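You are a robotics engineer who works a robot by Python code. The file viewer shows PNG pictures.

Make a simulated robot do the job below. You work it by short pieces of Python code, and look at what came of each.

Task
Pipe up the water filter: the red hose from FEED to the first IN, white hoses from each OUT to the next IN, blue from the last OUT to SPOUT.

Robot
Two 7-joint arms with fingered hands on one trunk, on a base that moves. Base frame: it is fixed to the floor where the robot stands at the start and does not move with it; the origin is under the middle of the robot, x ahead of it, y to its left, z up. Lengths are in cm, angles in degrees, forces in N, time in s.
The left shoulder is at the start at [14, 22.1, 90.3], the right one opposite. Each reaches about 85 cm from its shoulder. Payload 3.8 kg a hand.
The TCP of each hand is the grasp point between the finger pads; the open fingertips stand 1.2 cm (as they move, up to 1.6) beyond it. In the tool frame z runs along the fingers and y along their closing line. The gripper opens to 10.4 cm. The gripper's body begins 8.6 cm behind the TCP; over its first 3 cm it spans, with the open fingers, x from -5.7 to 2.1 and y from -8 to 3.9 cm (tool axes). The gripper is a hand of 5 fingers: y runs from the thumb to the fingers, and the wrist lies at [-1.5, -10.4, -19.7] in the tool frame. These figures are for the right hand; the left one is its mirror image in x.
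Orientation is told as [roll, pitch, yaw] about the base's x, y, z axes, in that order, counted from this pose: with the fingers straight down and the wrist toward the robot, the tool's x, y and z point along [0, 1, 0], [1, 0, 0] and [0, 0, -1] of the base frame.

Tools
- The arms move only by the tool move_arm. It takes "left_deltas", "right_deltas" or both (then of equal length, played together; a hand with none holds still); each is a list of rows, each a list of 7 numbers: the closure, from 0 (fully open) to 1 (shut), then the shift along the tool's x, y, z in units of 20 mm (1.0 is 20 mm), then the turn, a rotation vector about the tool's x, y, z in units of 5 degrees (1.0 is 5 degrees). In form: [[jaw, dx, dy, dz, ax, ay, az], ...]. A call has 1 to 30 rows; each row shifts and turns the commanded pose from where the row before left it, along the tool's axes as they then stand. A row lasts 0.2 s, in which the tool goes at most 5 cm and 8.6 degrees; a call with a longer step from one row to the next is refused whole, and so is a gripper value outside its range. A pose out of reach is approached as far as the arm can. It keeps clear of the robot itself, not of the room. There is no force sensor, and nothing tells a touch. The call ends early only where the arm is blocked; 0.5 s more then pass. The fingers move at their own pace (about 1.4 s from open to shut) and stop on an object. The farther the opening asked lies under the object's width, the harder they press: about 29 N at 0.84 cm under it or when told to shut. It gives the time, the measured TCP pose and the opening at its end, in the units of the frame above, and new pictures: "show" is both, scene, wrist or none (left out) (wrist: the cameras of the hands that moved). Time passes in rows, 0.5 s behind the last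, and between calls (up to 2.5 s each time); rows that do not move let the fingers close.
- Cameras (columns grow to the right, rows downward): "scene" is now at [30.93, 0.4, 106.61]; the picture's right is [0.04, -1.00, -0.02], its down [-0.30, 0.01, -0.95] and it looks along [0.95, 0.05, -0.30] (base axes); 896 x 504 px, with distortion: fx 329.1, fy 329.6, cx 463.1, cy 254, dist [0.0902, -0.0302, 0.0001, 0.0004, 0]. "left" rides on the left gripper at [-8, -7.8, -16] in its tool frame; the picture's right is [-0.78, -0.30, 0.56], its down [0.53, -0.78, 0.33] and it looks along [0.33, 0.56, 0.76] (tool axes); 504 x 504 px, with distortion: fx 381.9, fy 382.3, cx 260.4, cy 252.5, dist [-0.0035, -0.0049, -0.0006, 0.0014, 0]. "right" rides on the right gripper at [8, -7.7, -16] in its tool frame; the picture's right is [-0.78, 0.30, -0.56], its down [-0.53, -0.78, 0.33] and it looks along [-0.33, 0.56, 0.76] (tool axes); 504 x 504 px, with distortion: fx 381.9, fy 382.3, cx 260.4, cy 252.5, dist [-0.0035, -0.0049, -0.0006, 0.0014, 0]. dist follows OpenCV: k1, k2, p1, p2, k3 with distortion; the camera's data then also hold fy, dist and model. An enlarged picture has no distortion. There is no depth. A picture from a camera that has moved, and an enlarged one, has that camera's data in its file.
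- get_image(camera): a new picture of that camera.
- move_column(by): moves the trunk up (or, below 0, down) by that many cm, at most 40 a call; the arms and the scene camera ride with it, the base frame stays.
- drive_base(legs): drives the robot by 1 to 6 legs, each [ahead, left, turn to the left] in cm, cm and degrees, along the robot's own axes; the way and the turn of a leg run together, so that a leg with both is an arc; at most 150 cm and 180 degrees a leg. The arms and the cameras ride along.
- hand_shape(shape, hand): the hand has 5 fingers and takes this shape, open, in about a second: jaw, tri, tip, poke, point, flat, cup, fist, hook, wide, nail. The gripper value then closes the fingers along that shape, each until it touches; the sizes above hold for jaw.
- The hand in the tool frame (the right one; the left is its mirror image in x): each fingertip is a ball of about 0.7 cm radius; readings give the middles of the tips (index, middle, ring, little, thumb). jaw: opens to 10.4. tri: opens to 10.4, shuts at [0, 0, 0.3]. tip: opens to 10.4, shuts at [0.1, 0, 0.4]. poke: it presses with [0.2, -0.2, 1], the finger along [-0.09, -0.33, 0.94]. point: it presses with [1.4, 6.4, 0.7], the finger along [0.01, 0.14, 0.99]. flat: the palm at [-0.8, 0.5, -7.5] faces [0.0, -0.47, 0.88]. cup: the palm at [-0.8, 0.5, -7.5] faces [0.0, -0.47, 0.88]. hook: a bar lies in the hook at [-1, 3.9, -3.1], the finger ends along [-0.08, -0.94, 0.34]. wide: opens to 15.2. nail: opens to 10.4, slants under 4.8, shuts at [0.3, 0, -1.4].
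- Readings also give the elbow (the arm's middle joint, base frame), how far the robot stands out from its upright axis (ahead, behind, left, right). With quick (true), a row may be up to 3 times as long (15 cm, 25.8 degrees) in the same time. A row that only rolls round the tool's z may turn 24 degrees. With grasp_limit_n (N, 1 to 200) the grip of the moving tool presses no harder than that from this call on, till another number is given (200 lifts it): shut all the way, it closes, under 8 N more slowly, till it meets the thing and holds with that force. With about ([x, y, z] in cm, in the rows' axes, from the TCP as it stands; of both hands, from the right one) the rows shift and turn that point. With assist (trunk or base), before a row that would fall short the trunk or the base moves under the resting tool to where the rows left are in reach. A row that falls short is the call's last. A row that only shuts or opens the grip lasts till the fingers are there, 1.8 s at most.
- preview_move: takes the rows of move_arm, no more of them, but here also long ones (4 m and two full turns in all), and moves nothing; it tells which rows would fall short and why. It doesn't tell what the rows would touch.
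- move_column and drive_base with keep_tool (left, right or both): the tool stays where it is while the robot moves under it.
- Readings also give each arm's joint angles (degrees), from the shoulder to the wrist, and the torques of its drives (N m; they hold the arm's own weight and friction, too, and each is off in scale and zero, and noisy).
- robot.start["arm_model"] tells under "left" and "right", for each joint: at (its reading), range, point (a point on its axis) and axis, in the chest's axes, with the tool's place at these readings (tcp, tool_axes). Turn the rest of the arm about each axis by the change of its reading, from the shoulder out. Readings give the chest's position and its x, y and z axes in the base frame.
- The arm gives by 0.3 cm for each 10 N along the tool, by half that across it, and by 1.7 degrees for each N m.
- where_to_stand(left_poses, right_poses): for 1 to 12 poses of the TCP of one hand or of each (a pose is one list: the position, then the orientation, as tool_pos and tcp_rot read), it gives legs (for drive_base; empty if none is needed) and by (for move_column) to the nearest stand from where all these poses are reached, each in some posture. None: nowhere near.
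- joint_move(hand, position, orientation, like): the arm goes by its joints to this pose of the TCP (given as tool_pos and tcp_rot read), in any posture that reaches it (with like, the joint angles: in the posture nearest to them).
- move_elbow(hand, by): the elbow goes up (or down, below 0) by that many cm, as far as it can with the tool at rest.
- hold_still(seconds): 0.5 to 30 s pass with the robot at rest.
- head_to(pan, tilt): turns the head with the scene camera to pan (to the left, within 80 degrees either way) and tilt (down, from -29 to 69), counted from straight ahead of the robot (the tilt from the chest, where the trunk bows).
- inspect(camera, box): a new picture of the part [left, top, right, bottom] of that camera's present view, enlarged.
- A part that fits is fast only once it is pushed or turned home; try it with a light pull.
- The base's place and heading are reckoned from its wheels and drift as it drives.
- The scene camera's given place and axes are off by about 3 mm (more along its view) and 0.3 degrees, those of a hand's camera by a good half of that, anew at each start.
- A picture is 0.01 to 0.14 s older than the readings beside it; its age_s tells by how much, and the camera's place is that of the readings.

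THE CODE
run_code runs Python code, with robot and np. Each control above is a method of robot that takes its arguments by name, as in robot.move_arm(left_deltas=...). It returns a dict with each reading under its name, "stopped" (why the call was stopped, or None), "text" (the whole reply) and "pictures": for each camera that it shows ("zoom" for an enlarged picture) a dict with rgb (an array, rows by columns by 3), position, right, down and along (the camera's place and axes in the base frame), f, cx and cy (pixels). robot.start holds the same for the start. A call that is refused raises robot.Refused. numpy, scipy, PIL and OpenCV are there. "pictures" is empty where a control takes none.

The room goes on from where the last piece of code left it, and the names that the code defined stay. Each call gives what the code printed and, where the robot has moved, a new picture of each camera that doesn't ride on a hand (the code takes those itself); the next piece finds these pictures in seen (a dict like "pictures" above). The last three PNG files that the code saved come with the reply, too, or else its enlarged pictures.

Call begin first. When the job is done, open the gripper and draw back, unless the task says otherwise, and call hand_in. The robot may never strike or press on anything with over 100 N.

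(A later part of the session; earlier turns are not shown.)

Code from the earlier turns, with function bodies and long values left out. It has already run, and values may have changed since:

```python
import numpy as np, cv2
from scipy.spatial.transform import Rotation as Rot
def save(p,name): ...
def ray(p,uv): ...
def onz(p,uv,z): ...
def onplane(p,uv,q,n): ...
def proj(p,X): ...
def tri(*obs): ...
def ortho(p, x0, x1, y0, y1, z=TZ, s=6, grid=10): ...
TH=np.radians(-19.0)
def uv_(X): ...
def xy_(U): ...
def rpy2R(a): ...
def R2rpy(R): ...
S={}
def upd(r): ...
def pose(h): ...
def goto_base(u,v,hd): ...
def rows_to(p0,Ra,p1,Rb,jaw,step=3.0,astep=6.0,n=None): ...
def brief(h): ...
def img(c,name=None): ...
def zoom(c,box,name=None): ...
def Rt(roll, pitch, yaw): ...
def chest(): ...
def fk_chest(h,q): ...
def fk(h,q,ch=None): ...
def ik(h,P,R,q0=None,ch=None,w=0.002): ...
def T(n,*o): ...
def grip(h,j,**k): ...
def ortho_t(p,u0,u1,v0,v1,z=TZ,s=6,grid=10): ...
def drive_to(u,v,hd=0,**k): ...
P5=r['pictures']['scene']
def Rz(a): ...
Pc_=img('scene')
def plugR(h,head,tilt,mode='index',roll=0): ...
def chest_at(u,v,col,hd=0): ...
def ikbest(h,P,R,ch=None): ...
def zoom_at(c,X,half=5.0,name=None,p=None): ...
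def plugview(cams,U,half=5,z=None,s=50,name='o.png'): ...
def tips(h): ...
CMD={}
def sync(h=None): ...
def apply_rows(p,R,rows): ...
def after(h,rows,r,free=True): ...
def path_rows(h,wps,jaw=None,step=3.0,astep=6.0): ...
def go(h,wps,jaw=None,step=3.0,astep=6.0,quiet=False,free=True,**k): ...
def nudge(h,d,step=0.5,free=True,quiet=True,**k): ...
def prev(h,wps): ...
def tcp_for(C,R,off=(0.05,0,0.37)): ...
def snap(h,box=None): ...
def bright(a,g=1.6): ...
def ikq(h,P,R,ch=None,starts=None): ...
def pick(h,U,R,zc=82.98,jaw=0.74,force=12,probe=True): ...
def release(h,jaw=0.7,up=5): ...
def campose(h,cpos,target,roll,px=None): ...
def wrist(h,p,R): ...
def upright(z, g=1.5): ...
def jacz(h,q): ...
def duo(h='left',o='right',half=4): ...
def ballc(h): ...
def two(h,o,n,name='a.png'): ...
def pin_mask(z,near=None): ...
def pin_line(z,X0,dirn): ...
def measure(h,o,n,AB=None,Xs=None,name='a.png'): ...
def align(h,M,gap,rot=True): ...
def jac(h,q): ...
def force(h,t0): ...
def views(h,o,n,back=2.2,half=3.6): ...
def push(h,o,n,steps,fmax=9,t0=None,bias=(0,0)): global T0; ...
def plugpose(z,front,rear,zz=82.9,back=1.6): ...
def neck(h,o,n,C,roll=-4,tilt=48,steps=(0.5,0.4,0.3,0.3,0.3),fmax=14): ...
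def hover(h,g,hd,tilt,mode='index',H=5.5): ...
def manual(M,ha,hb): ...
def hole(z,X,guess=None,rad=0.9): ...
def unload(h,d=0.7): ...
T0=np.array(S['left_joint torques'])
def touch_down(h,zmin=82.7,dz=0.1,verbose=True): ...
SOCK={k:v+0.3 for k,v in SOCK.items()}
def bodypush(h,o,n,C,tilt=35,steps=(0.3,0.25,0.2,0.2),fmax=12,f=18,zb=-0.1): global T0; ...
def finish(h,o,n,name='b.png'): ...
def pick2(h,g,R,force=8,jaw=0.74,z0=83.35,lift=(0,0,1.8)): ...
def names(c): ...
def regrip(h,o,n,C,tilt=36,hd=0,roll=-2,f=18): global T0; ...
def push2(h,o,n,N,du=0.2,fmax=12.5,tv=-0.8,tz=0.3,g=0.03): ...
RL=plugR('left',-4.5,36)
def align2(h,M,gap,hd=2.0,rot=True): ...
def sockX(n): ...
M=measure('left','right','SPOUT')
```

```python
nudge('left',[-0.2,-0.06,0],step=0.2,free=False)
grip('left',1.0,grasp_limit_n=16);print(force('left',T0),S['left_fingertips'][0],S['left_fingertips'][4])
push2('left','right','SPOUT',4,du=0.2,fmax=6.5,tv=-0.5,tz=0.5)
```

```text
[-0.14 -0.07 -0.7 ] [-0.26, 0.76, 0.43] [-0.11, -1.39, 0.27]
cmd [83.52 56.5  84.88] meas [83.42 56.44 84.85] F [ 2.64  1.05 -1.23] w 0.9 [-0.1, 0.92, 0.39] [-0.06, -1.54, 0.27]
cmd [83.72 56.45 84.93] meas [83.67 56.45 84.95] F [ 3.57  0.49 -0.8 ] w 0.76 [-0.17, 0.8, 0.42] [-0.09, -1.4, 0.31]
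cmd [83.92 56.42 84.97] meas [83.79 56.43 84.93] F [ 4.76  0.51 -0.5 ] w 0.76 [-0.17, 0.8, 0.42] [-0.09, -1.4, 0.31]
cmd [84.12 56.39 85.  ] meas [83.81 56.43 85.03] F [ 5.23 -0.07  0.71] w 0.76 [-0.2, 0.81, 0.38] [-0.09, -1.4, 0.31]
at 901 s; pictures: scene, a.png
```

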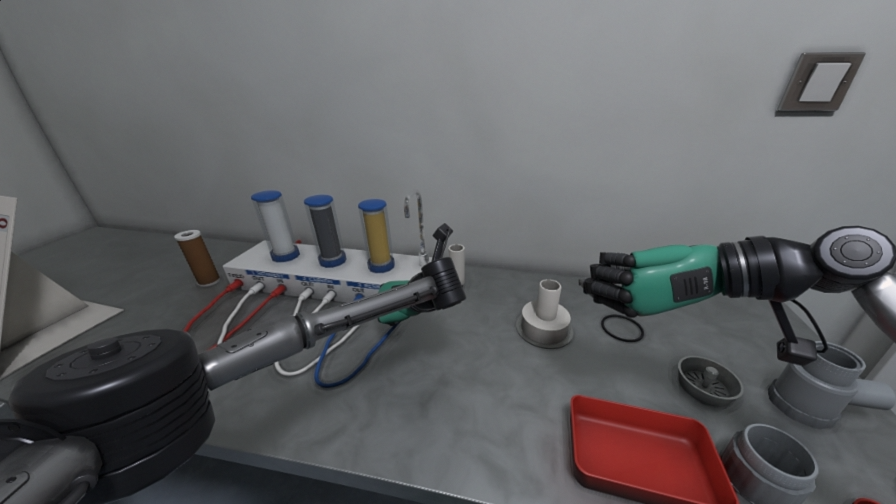

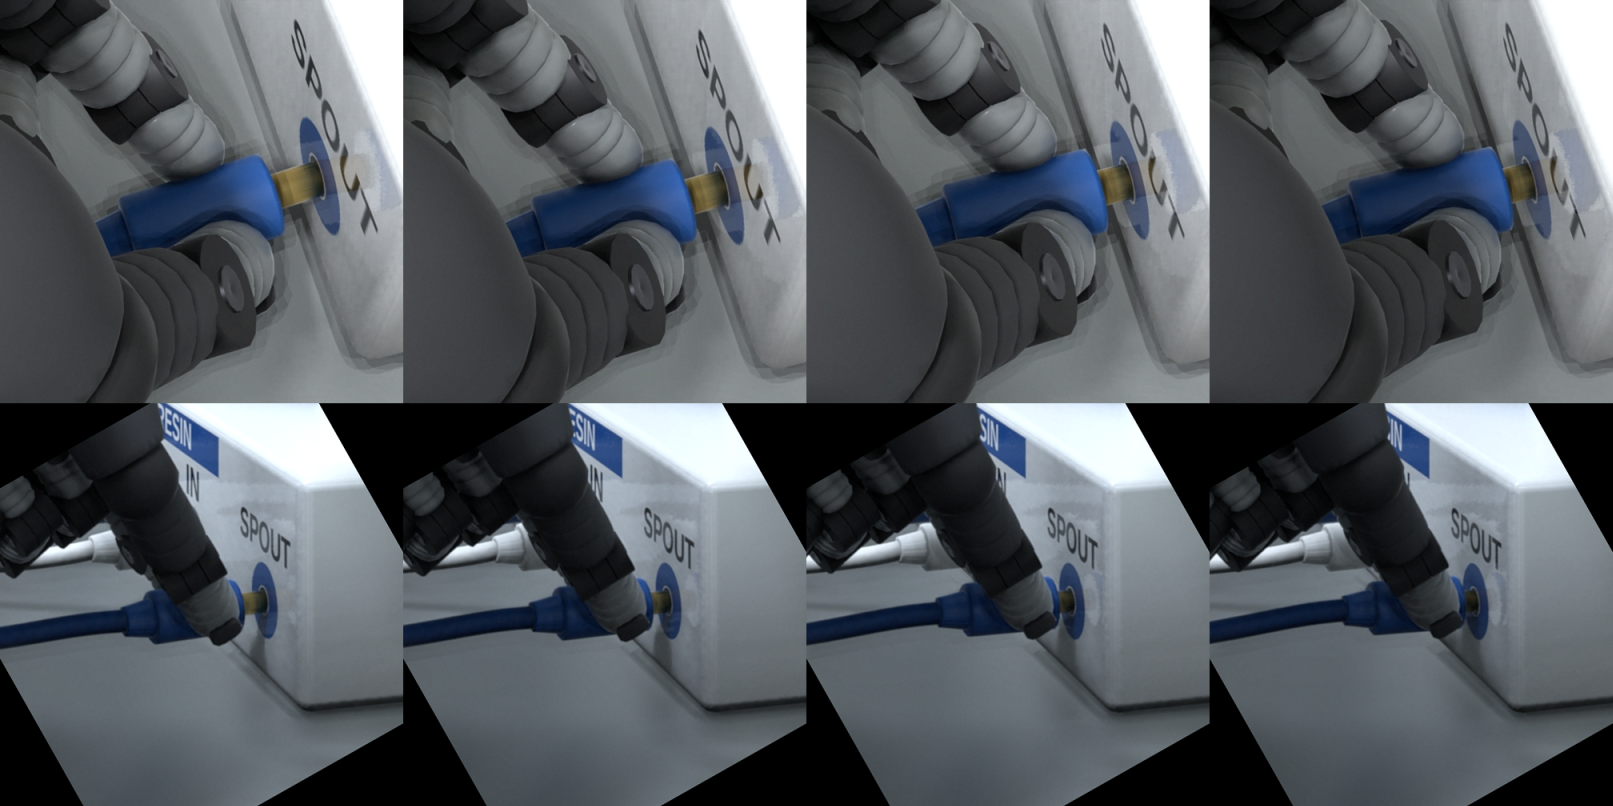

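```python
nudge('left',[-0.4,0.02,0],step=0.3,free=False);print(force('left',T0))
regrip('left','right','SPOUT',[83.8,56.25,84.38],hd=4,tilt=37)
push2('left','right','SPOUT',4,du=0.23,fmax=9,tv=-0.4,tz=0.6)
```

```text
[ 1.14 -0.68 -0.  ]
left uvz [83.64 56.29 84.77] rpy [-36.9, 2.2, 75.1] w 2.82 elbow [ 44.13  63.36 104.72] q [83.4, 15.4, -86.7, 66.0, 27.6, -87.5, 150.4] t 903.9
1.06 [-0.15, 1.25, 0.42] [-0.02, -1.22, 0.21] [-0.53 -0.93  0.15]
cmd [83.8  56.27 84.67] meas [83.73 56.23 84.69] F [ 2.98 -0.06  0.79] w 1.05 [-0.15, 1.25, 0.42] [0.13, -1.18, 0.2]
cmd [84.03 56.26 84.67] meas [83.74 56.37 84.75] F [6.33 0.17 0.03] w 1.05 [-0.15, 1.25, 0.42] [0.13, -1.18, 0.2]
cmd [84.26 56.24 84.68] meas [83.86 56.3  84.72] F [ 8.72 -0.18  0.41] w 1.06 [-0.15, 1.25, 0.42] [0.16, -1.03, 0.14]
cmd [84.49 56.23 84.69] meas [84.08 56.43 84.72] F [10.84  0.35  0.73] w 1.05 [-0.15, 1.25, 0.42] [0.16, -1.03, 0.14]
at 908 s; pictures: scene, b.png, a.png
```

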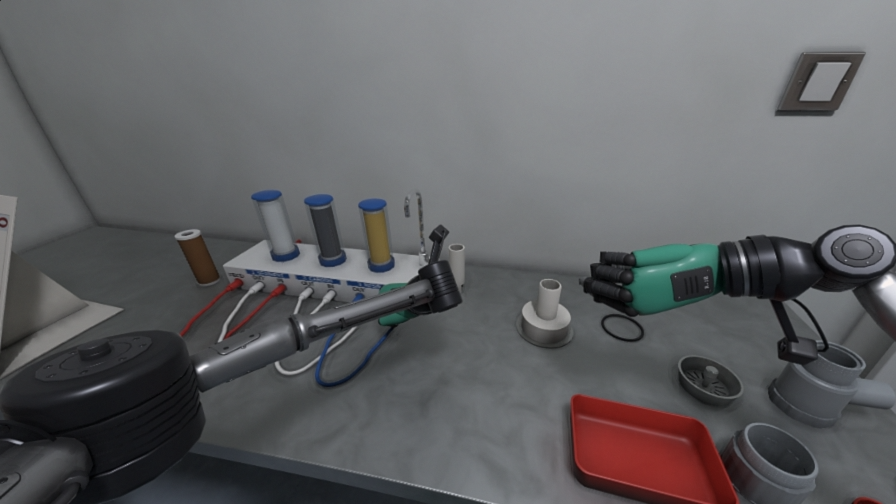

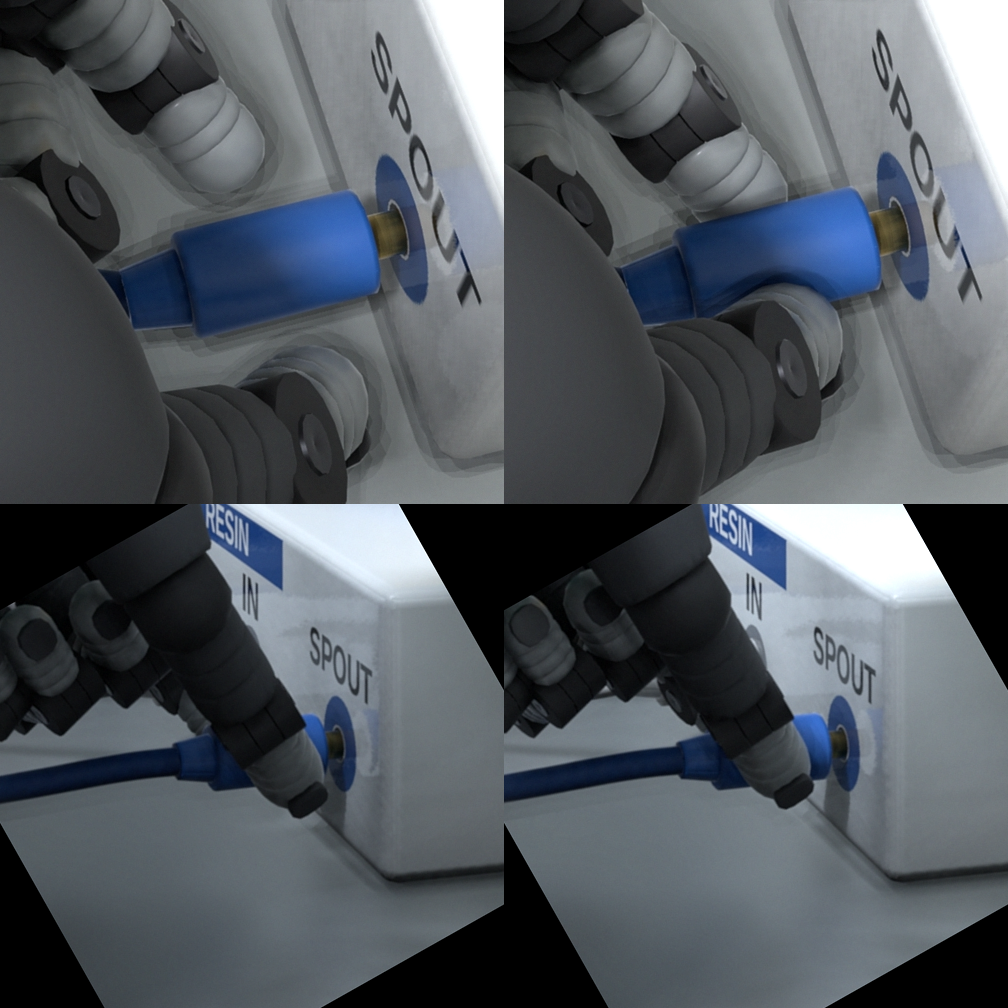

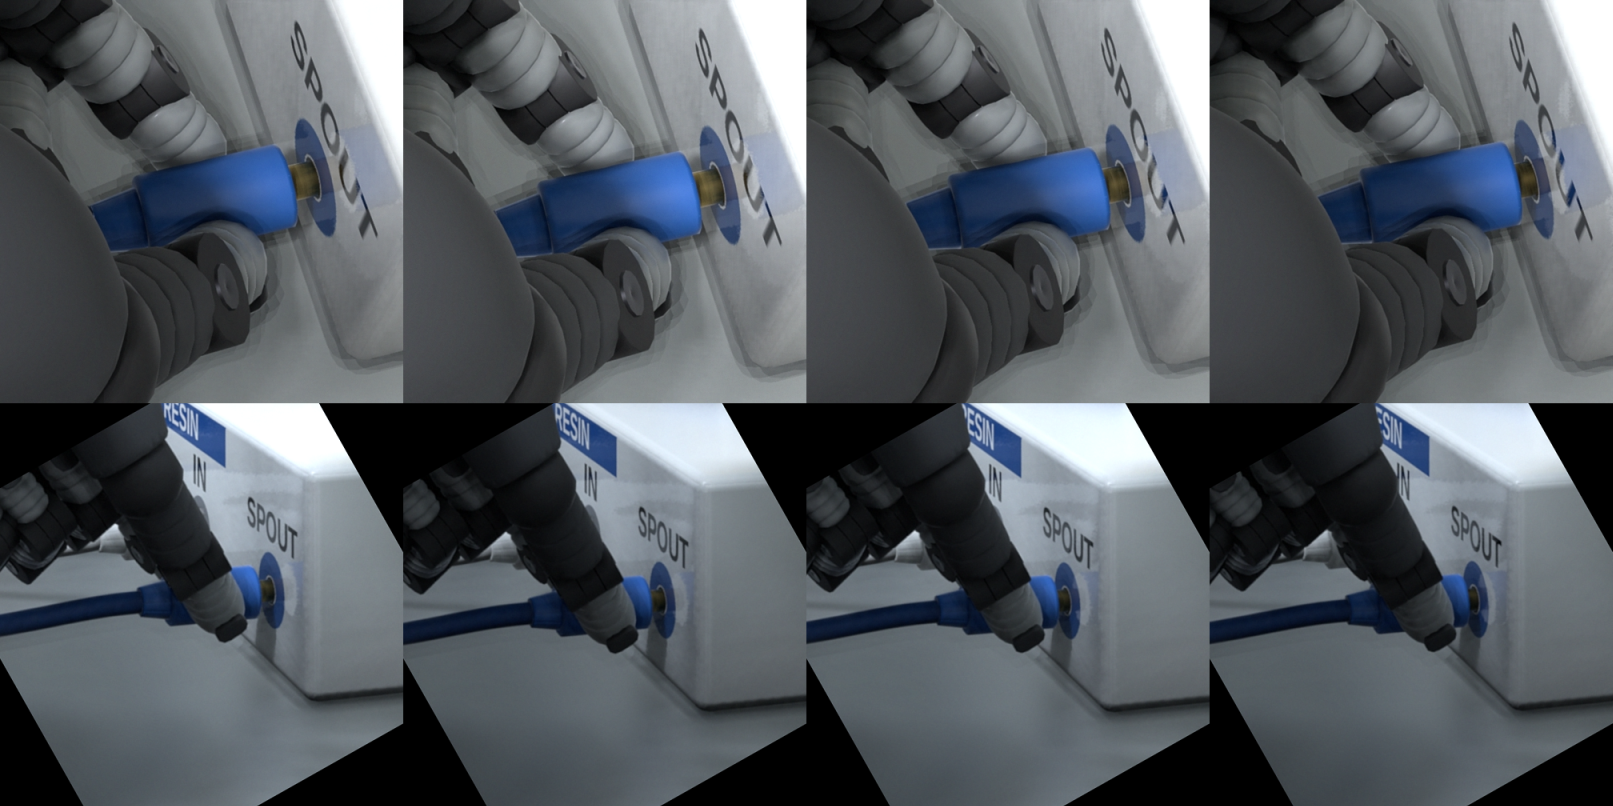

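```python
push2('left','right','SPOUT',3,du=0.18,fmax=12.5,tv=-0.4,tz=0.8)
```

```text
cmd [84.67 56.21 84.69] meas [84.25 56.17 84.73] F [ 8.63 -0.45  1.37] w 1.05 [-0.15, 1.25, 0.42] [0.07, -1.08, 0.27]
cmd [84.85 56.21 84.67] meas [84.46 56.31 84.5 ] F [ 9.81 -0.26  0.68] w 1.05 [-0.15, 1.25, 0.42] [0.07, -1.08, 0.27]
cmd [85.03 56.21 84.68] meas [84.33 56.19 84.64] F [12.17  0.42  1.42] w 1.05 [-0.15, 1.25, 0.42] [0.15, -1.03, 0.21]
at 910 s; pictures: scene, a.png
```

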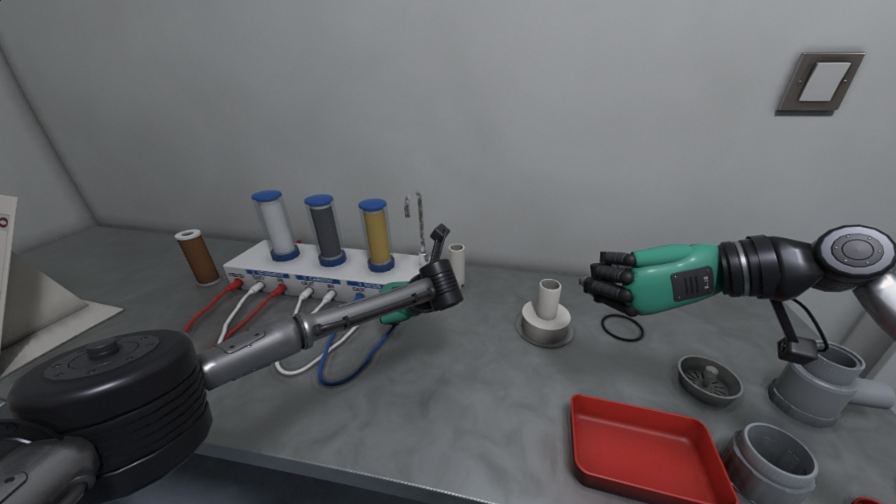

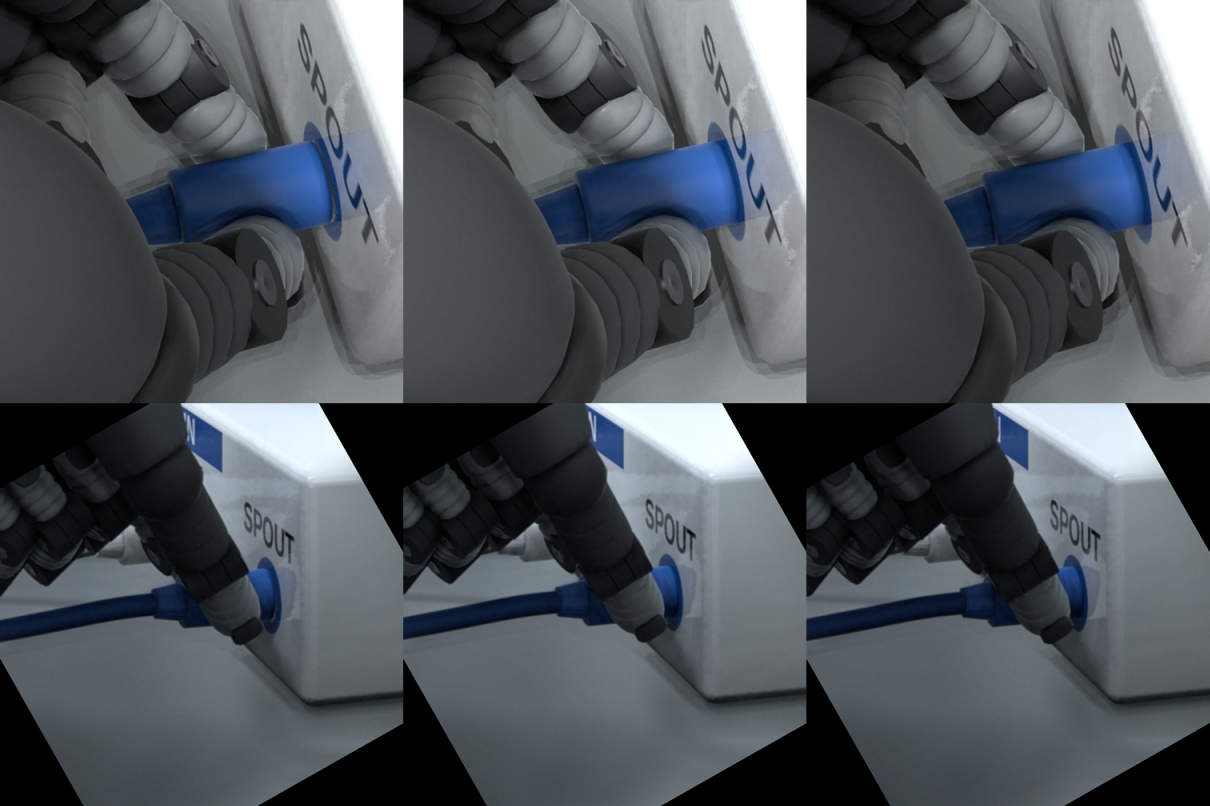

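```python
finish('left','right','SPOUT')
```

```text
pull [-3.59  0.11  0.89]
at 915 s; pictures: scene, b.png
```

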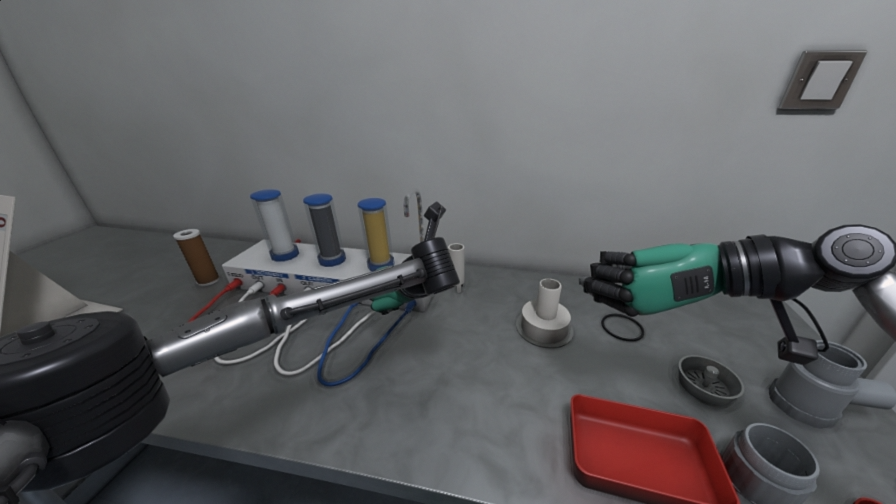

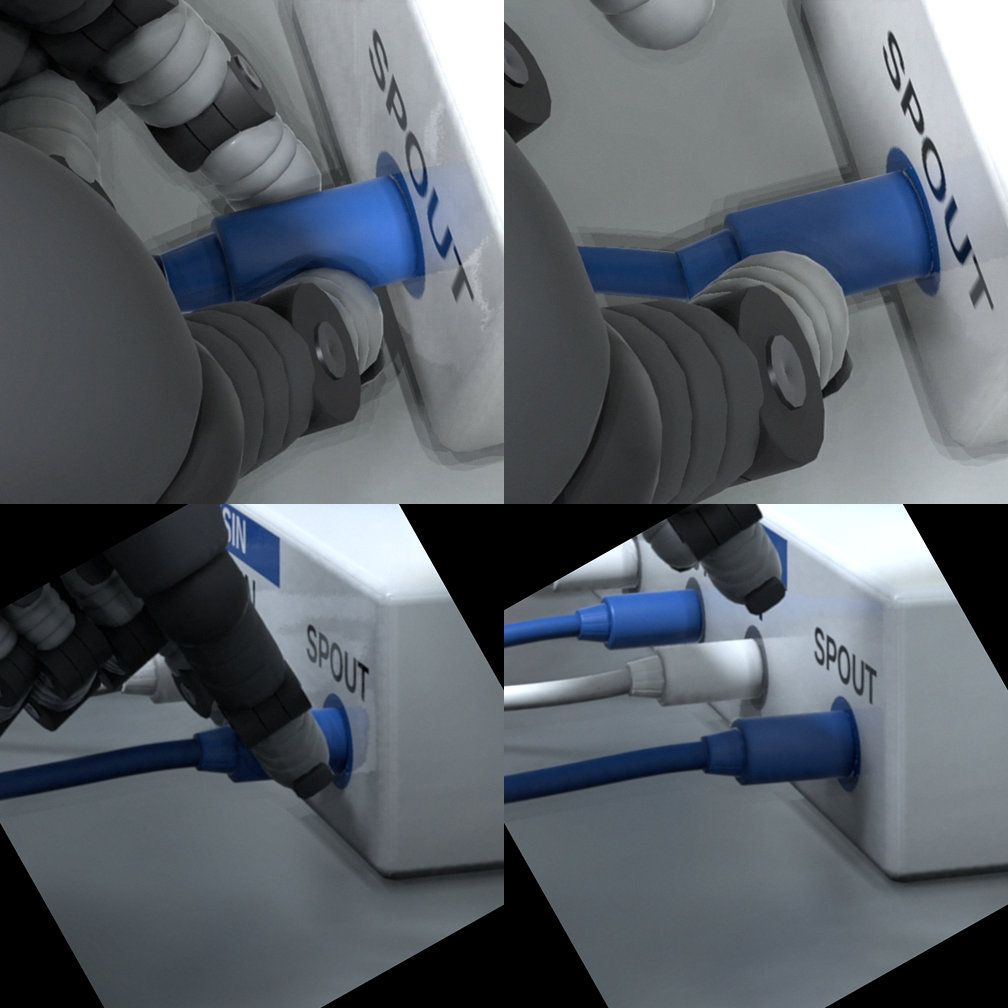

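```python
def faceu(v): return 86.1-(v-56.6)*0.03
RL=plugR('left',0,30);ims=[]
nudge('left',[-2,0,3],step=1.5)
for names_,v in ((('SPOUT','IN3'),58),(('OUT3','IN2'),70),(('OUT2','IN1'),82),(('OUT1','FEED'),92)):
    w=[(xy_([79,v,92]),RL)];t=prev('left',w)
    if not t.startswith('every'): print(v,t);break
    go('left',w,step=3,quiet=True)
    for n in names_:
        zz=zoom_at('left',xy_([faceu(SOCK[n])-1.0,SOCK[n],84.2]),2.3);im=bright(zz['rgb'],1.3).copy();cv2.putText(im,n,(10,30),0,1,(255,255,0),2);ims.append(cv2.resize(im,(400,400),interpolation=cv2.INTER_AREA))
while len(ims)<8: ims.append(ims[0]*0)
save(np.vstack([np.hstack(ims[:4]),np.hstack(ims[4:])]),'a.png')
```

```text
at 921 s; pictures: scene, a.png
```

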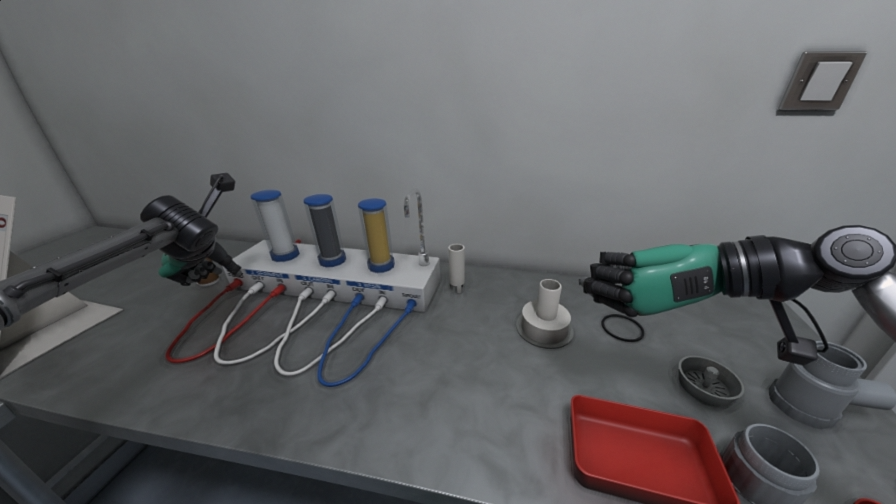

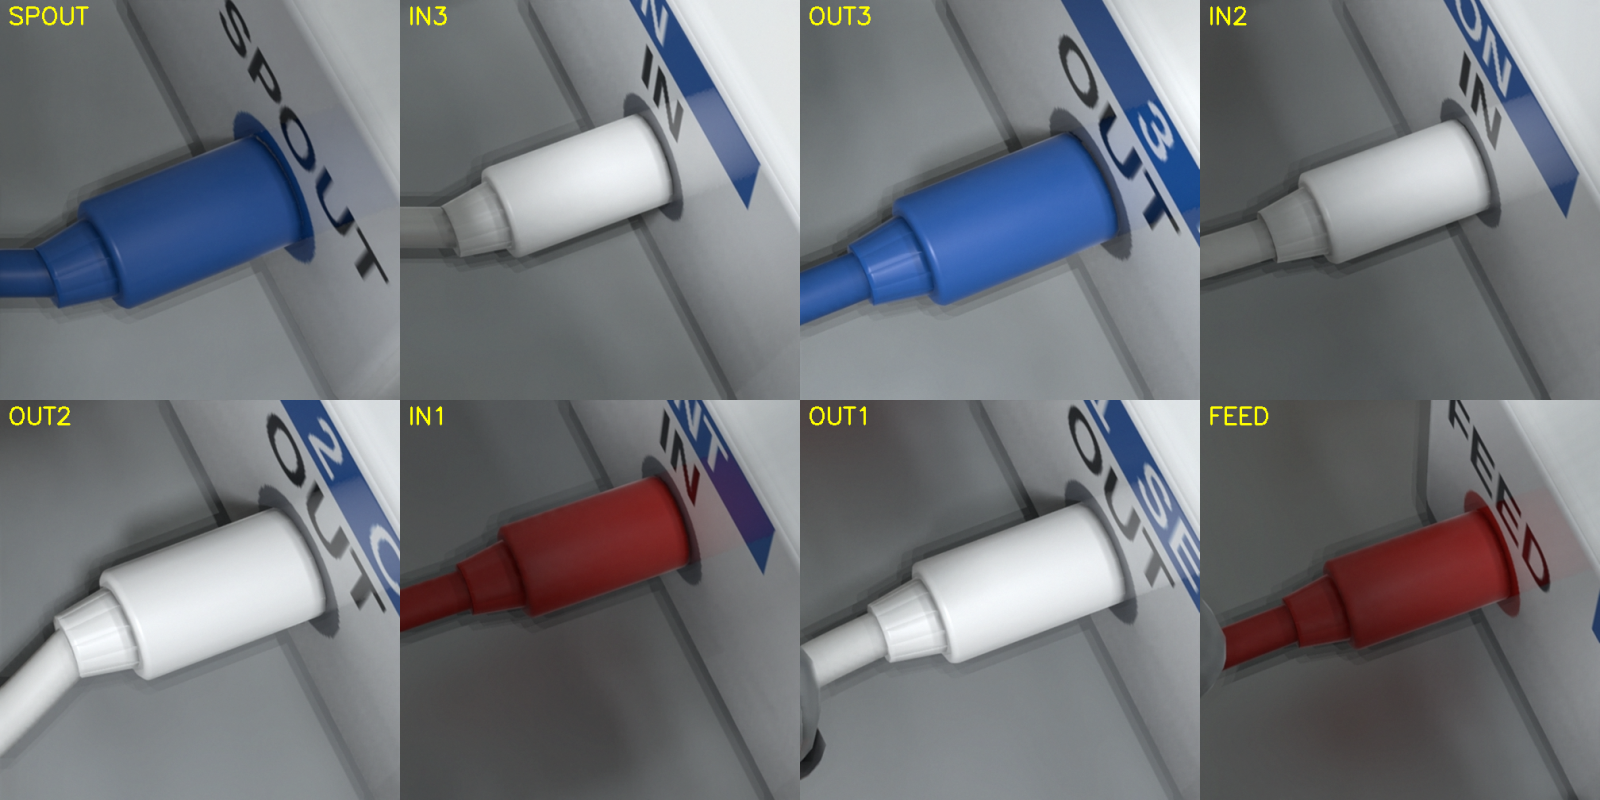

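```python
RB=plugR('left',4,37,roll=-2)
go('left',[(xy_([79,60,92]),plugR('left',0,34)),(xy_([82.5,56.25,88.5]),RB)],jaw=0.74,step=3)
regrip('left','right','SPOUT',[84.15,56.25,84.38],hd=4,tilt=37)
push2('left','right','SPOUT',5,du=0.22,fmax=9.5,tv=-0.2,tz=0.8)
F=force('left',T0);nudge('left',[-(F[0]-1)*0.07,0,0.03],step=0.3,free=False);print(force('left',T0))
grip('left',0.73);nudge('left',[-1.5,0,4.5],step=1.0)
go('left',[(xy_([79,58,92]),plugR('left',0,30))],step=3,quiet=True)
zz=zoom_at('left',xy_([faceu(56.6)-1.0,56.6,84.2]),2.3);save(bright(zz['rgb'],1.3),'c.png')
```

```text
left uvz [82.54 56.26 88.43] rpy [-36.8, 1.7, 75.1] w 3.01 elbow [ 44.05  64.73 106.16] q [85.9, 18.2, -85.0, 72.2, 28.9, -92.5, 149.1] t 924.1
left uvz [84.05 56.22 84.63] rpy [-36.9, 1.8, 74.9] w 2.41 elbow [ 44.42  63.03 104.72] q [83.7, 14.2, -87.2, 63.9, 27.7, -86.7, 150.0] t 927.2
1.04 [-0.47, 1.18, 0.34] [-0.11, -1.17, 0.32] [ 0.7  -1.65  4.36]
cmd [84.15 56.28 84.53] meas [84.09 56.31 84.41] F [ 0.66 -0.87  1.96] w 0.86 [-0.14, 1.05, 0.42] [0.1, -1.21, 0.23]
cmd [84.37 56.3  84.49] meas [84.24 56.35 84.39] F [ 4.76 -0.54  2.9 ] w 0.86 [-0.05, 1.19, 0.47] [0.1, -1.11, 0.26]
cmd [84.59 56.31 84.43] meas [84.29 56.36 84.39] F [7.12 0.26 3.34] w 0.86 [-0.05, 1.19, 0.47] [0.24, -1.09, 0.25]
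cmd [84.81 56.3  84.36] meas [84.3  56.27 84.36] F [10.05  0.72  2.64] w 0.9 [-0.05, 1.19, 0.47] [0.24, -1.09, 0.25]
[ 1.17 -0.87  2.55]
at 936 s; pictures: scene, b.png, a.png, c.png
```

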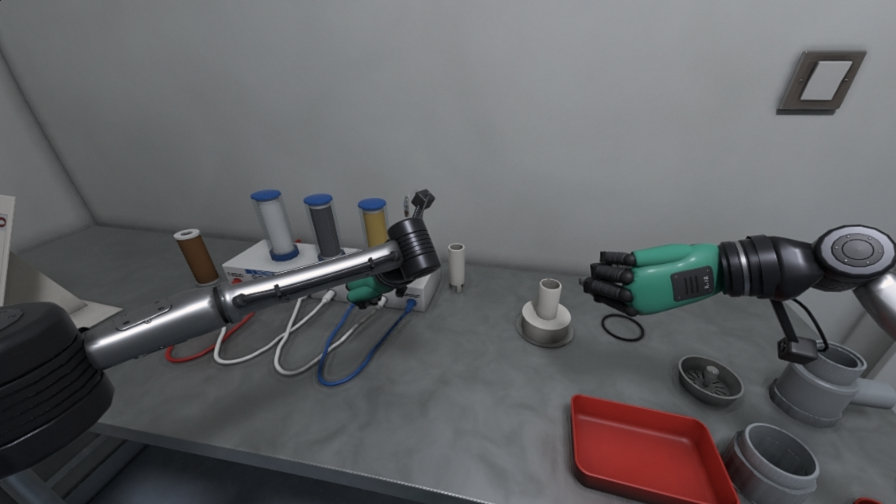

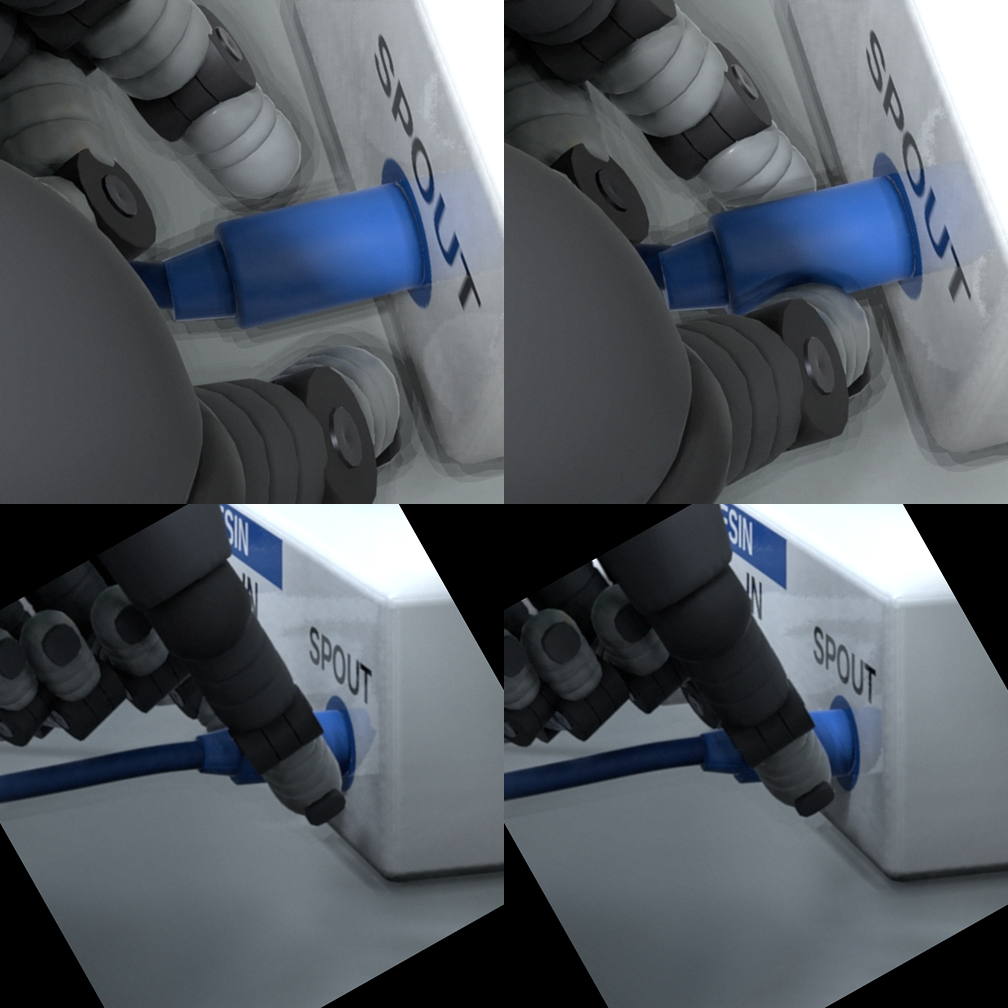

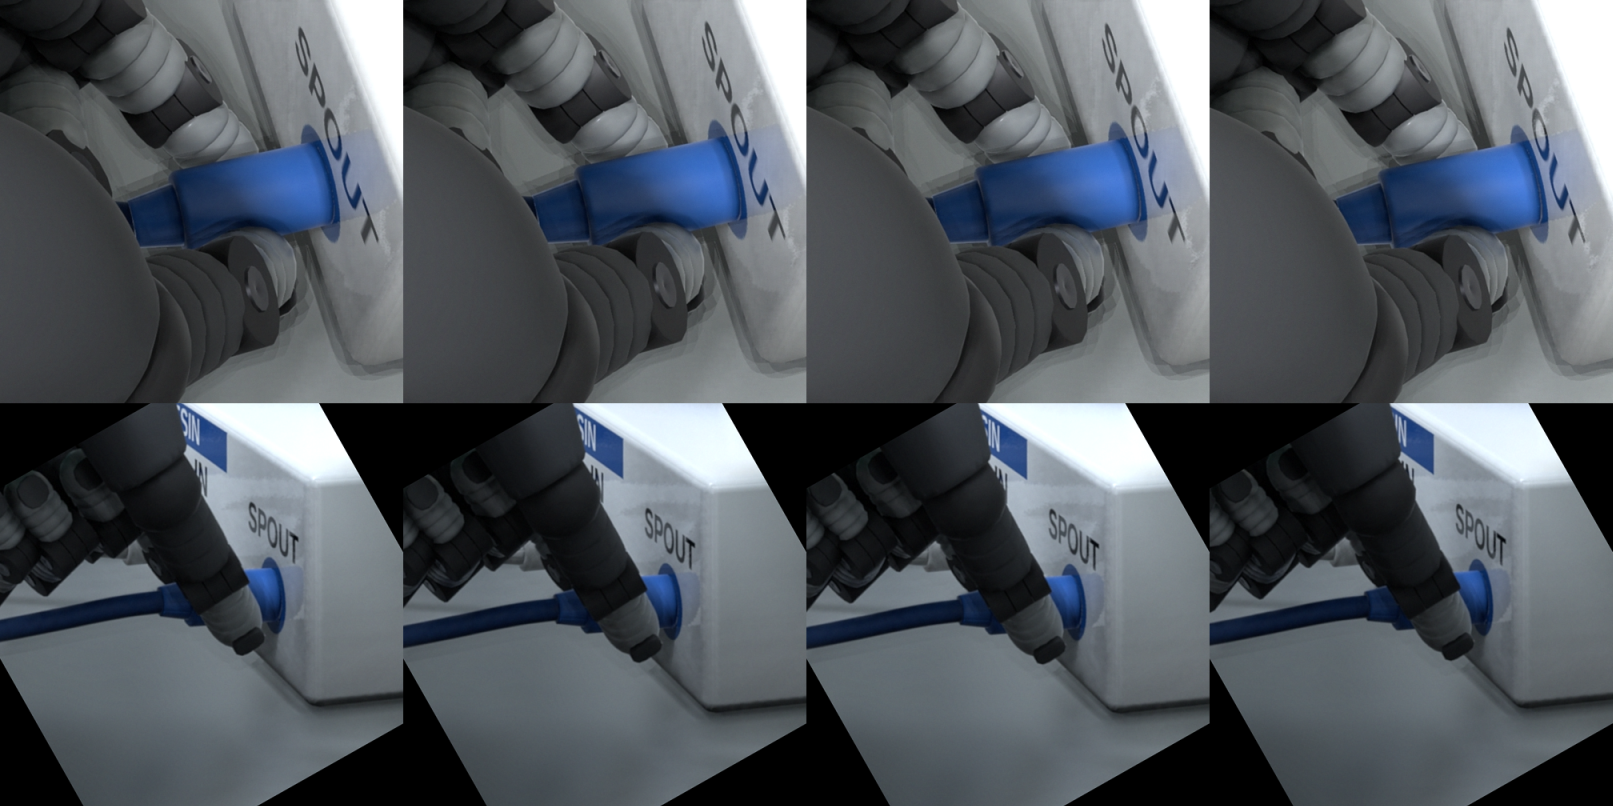

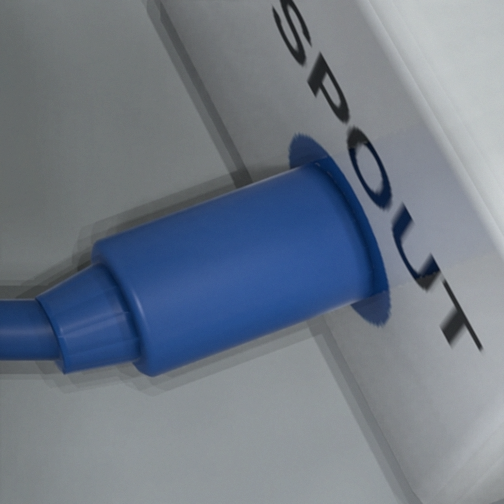

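```python
p,R=CMD['left']
go('left',[(p+xy_([-5,0,9]),R),(xy_([58,60,114]),plugR('left',-60,10))],step=3,astep=7)
p,R=CMD['right']
go('right',[(xy_([70,28,111]),R),(xy_([64,18,114]),plugR('right',-60,10,'little'))],astep=8)
save(robot.start['pictures']['scene']['rgb'],'a.png')
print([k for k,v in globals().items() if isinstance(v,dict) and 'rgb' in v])
```

```text
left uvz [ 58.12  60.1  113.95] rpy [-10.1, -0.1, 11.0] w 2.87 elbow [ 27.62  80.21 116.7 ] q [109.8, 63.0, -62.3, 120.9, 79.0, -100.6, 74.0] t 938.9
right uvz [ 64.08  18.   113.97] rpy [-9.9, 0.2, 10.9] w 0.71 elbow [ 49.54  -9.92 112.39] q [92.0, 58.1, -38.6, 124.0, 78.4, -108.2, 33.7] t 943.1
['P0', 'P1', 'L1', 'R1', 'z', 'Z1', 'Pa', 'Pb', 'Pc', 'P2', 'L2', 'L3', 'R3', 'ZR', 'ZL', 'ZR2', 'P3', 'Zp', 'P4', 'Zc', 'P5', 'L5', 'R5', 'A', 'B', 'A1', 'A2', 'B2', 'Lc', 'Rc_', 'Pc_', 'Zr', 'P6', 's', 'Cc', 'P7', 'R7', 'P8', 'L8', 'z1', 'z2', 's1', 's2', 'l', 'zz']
at 943 s; pictures: scene, a.png
```

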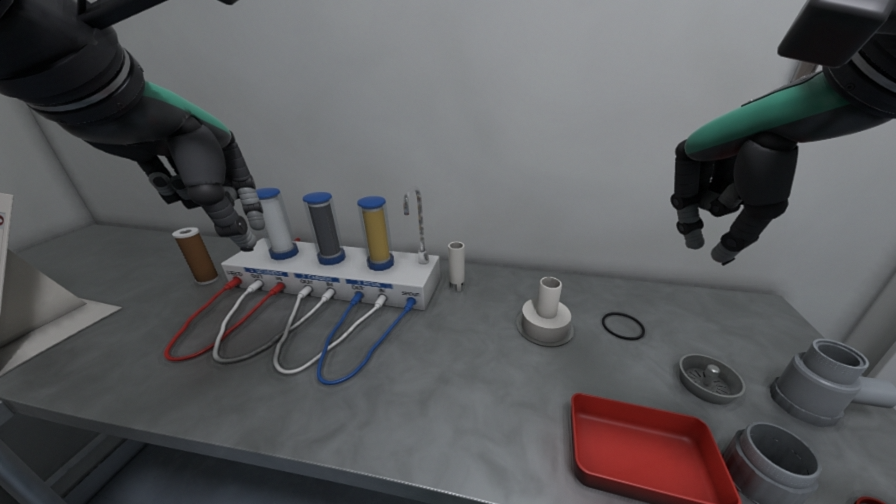

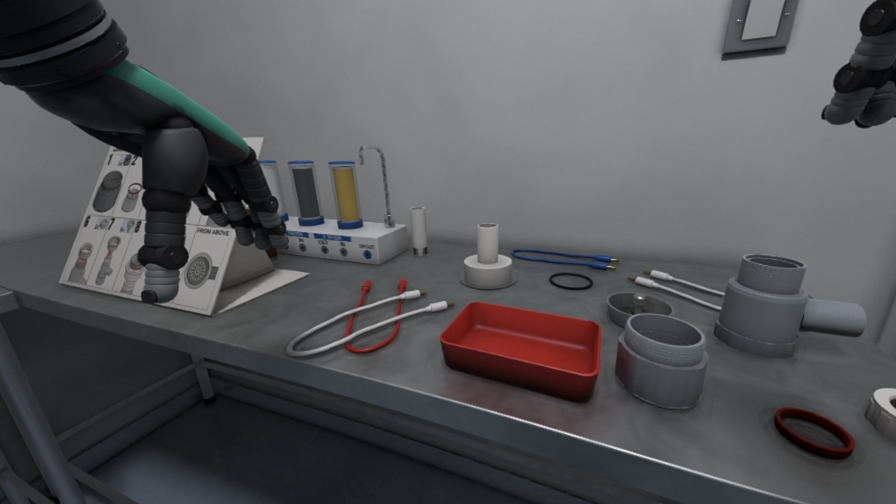

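```python
ims=[]
for k in ['P1','Pa','Pb','Pc','P2','P3','P4','P5','Pc_','P6']:
    p=globals()[k];im=cv2.resize(p['rgb'],(640,360),interpolation=cv2.INTER_AREA);cv2.putText(im,k,(10,30),0,1,(255,255,0),2);ims.append(im);print(k,uv_(p['position']),p['rgb'].shape)
save(np.vstack([np.hstack(ims[i:i+2]) for i in range(0,10,2)]),'a.png')
```

```text
P1 [ 11.59   6.55 136.73] (504, 896, 3)
Pa [  5.24   9.6  134.03] (504, 896, 3)
Pb [ 10.93  -3.11 133.92] (504, 896, 3)
Pc [  8.65   4.08 130.64] (504, 896, 3)
P2 [ 23.53  53.66 135.12] (504, 896, 3)
P3 [ 31.85  53.7  135.19] (504, 896, 3)
P4 [ 31.29  56.77 136.06] (504, 896, 3)
P5 [ 31.21  70.88 135.77] (504, 896, 3)
Pc_ [ 36.55  70.96 123.25] (504, 896, 3)
P6 [ 37.22  50.71 123.28] (504, 896, 3)
at 943 s; pictures: a.png
```

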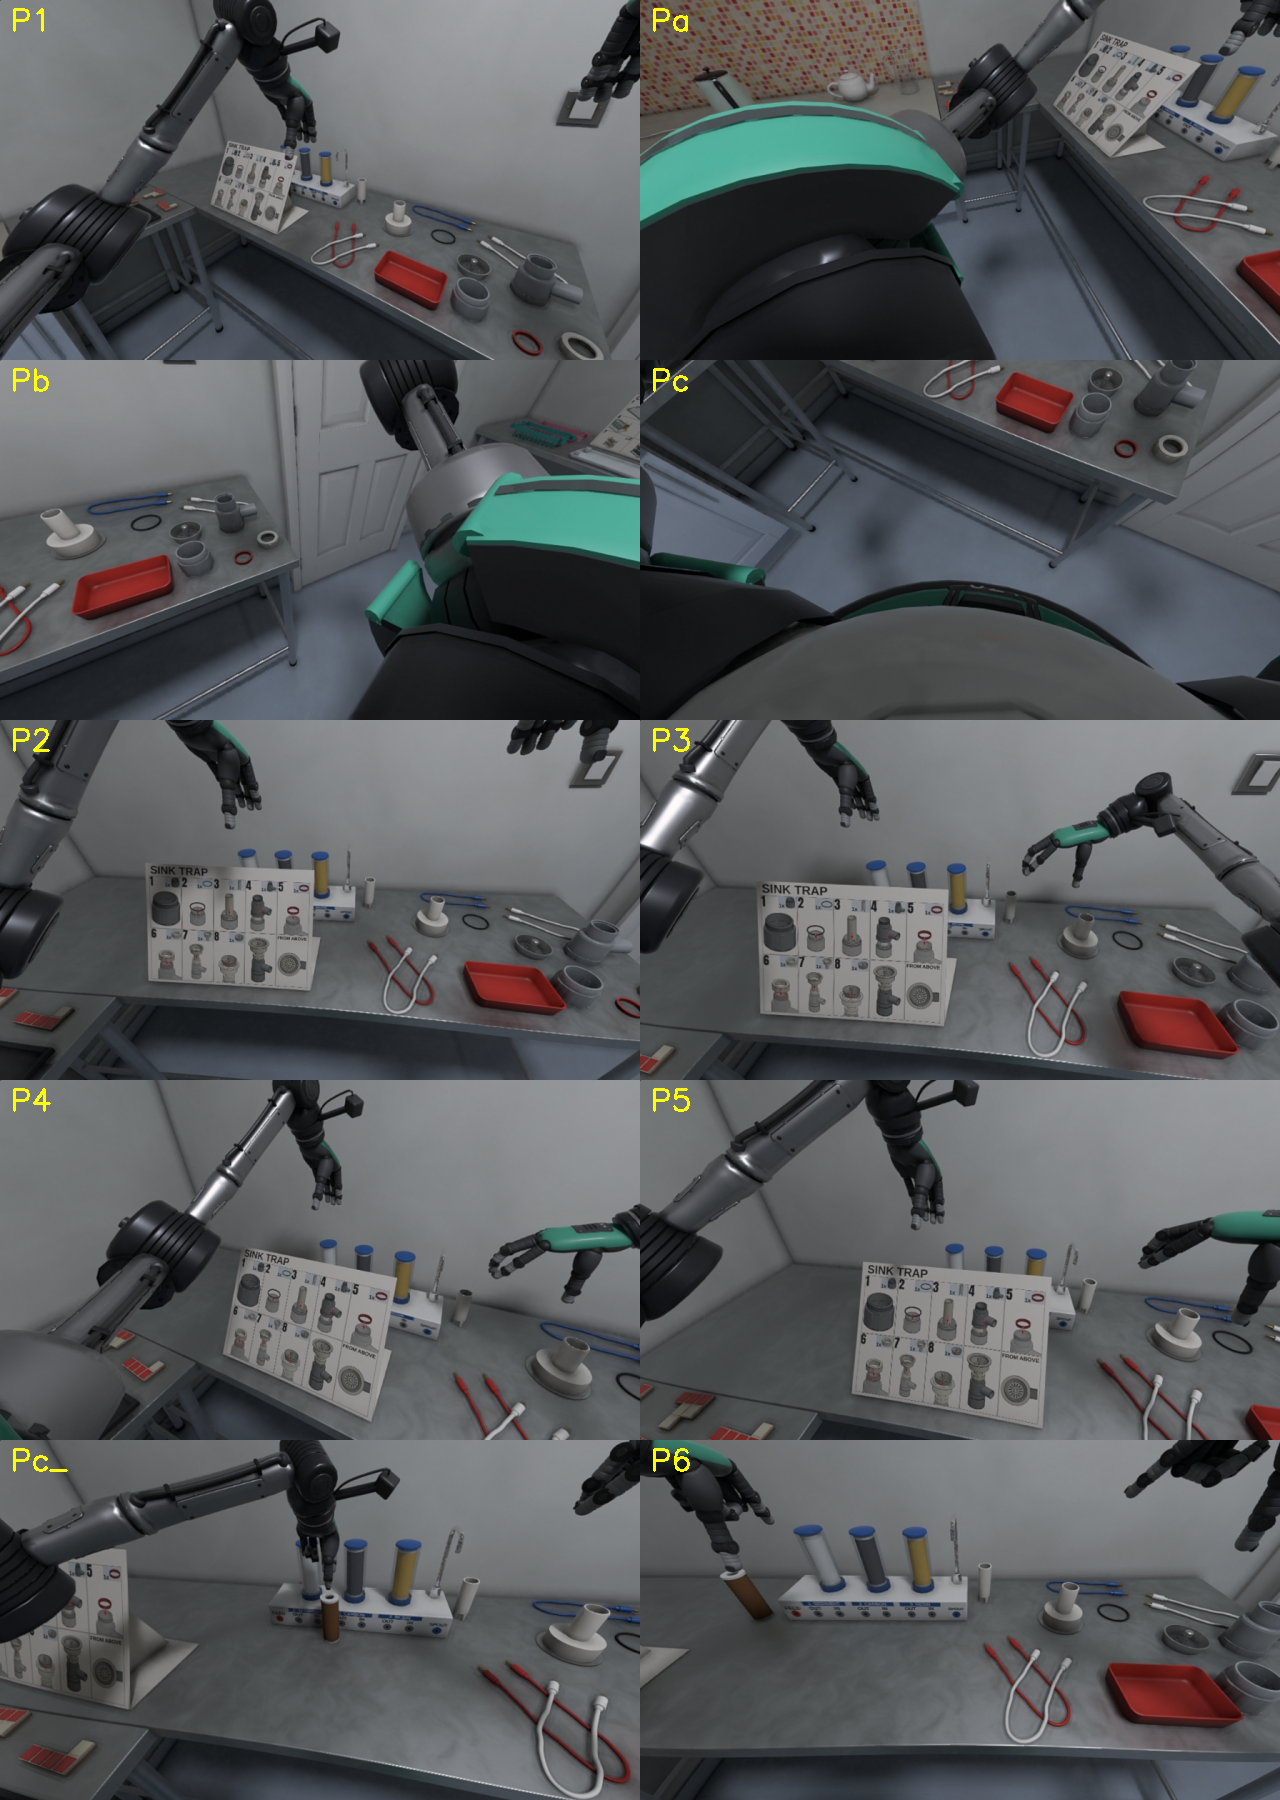

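```python
upd(robot.drive_base(legs=[[0,0,float(np.degrees(TH)-S['robot x, y, heading'][2])]]))
drive_to(18,69);sync()
upd(robot.move_column(by=8));sync()
upd(robot.head_to(pan=12,tilt=35))
brief('left');brief('right');print(uv_(S['chest position']))
s=img('scene')
```

```text
base [18.31 67.74] -0.1999999999999993 [51.2, 36.9, 54.3, 53.7]
left uvz [ 64.61  88.78 121.94] rpy [-10.2, 0.0, -1.2] w 2.87 elbow [ 40.75 111.77 119.09] q [83.4, 51.5, -39.5, 116.7, 65.4, -111.0, 67.6] t 950.2
right uvz [ 61.62  46.36 121.88] rpy [-9.8, 0.2, -1.0] w 0.71 elbow [ 41.21  24.15 117.71] q [79.0, 50.7, -31.6, 120.4, 69.7, -112.2, 28.9] t 950.2
[ 17.49  67.84 121.21]
at 950 s; pictures: scene
```

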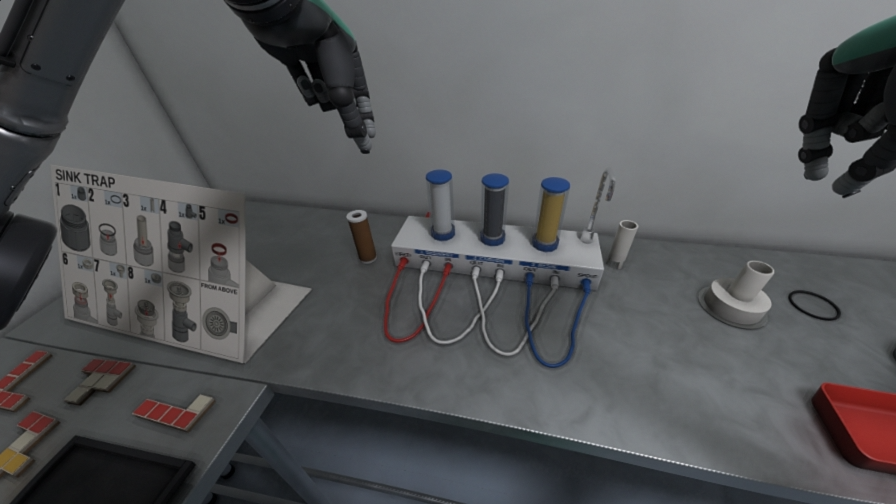

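```python
zN=zoom('scene',[300,170,700,395])
a=ortho_t(zN,52,92,50,112,z=82.3,s=14,grid=2)
b=ortho_t(Pc_,52,92,50,112,z=82.3,s=14,grid=2)
c=ortho_t(P5,52,92,50,112,z=82.3,s=14,grid=2)
save(bright(np.vstack([a,b,c]),1.3),'a.png')
save(zN['rgb'],'b.png')
```

```text
at 950 s; pictures: a.png, b.png
```

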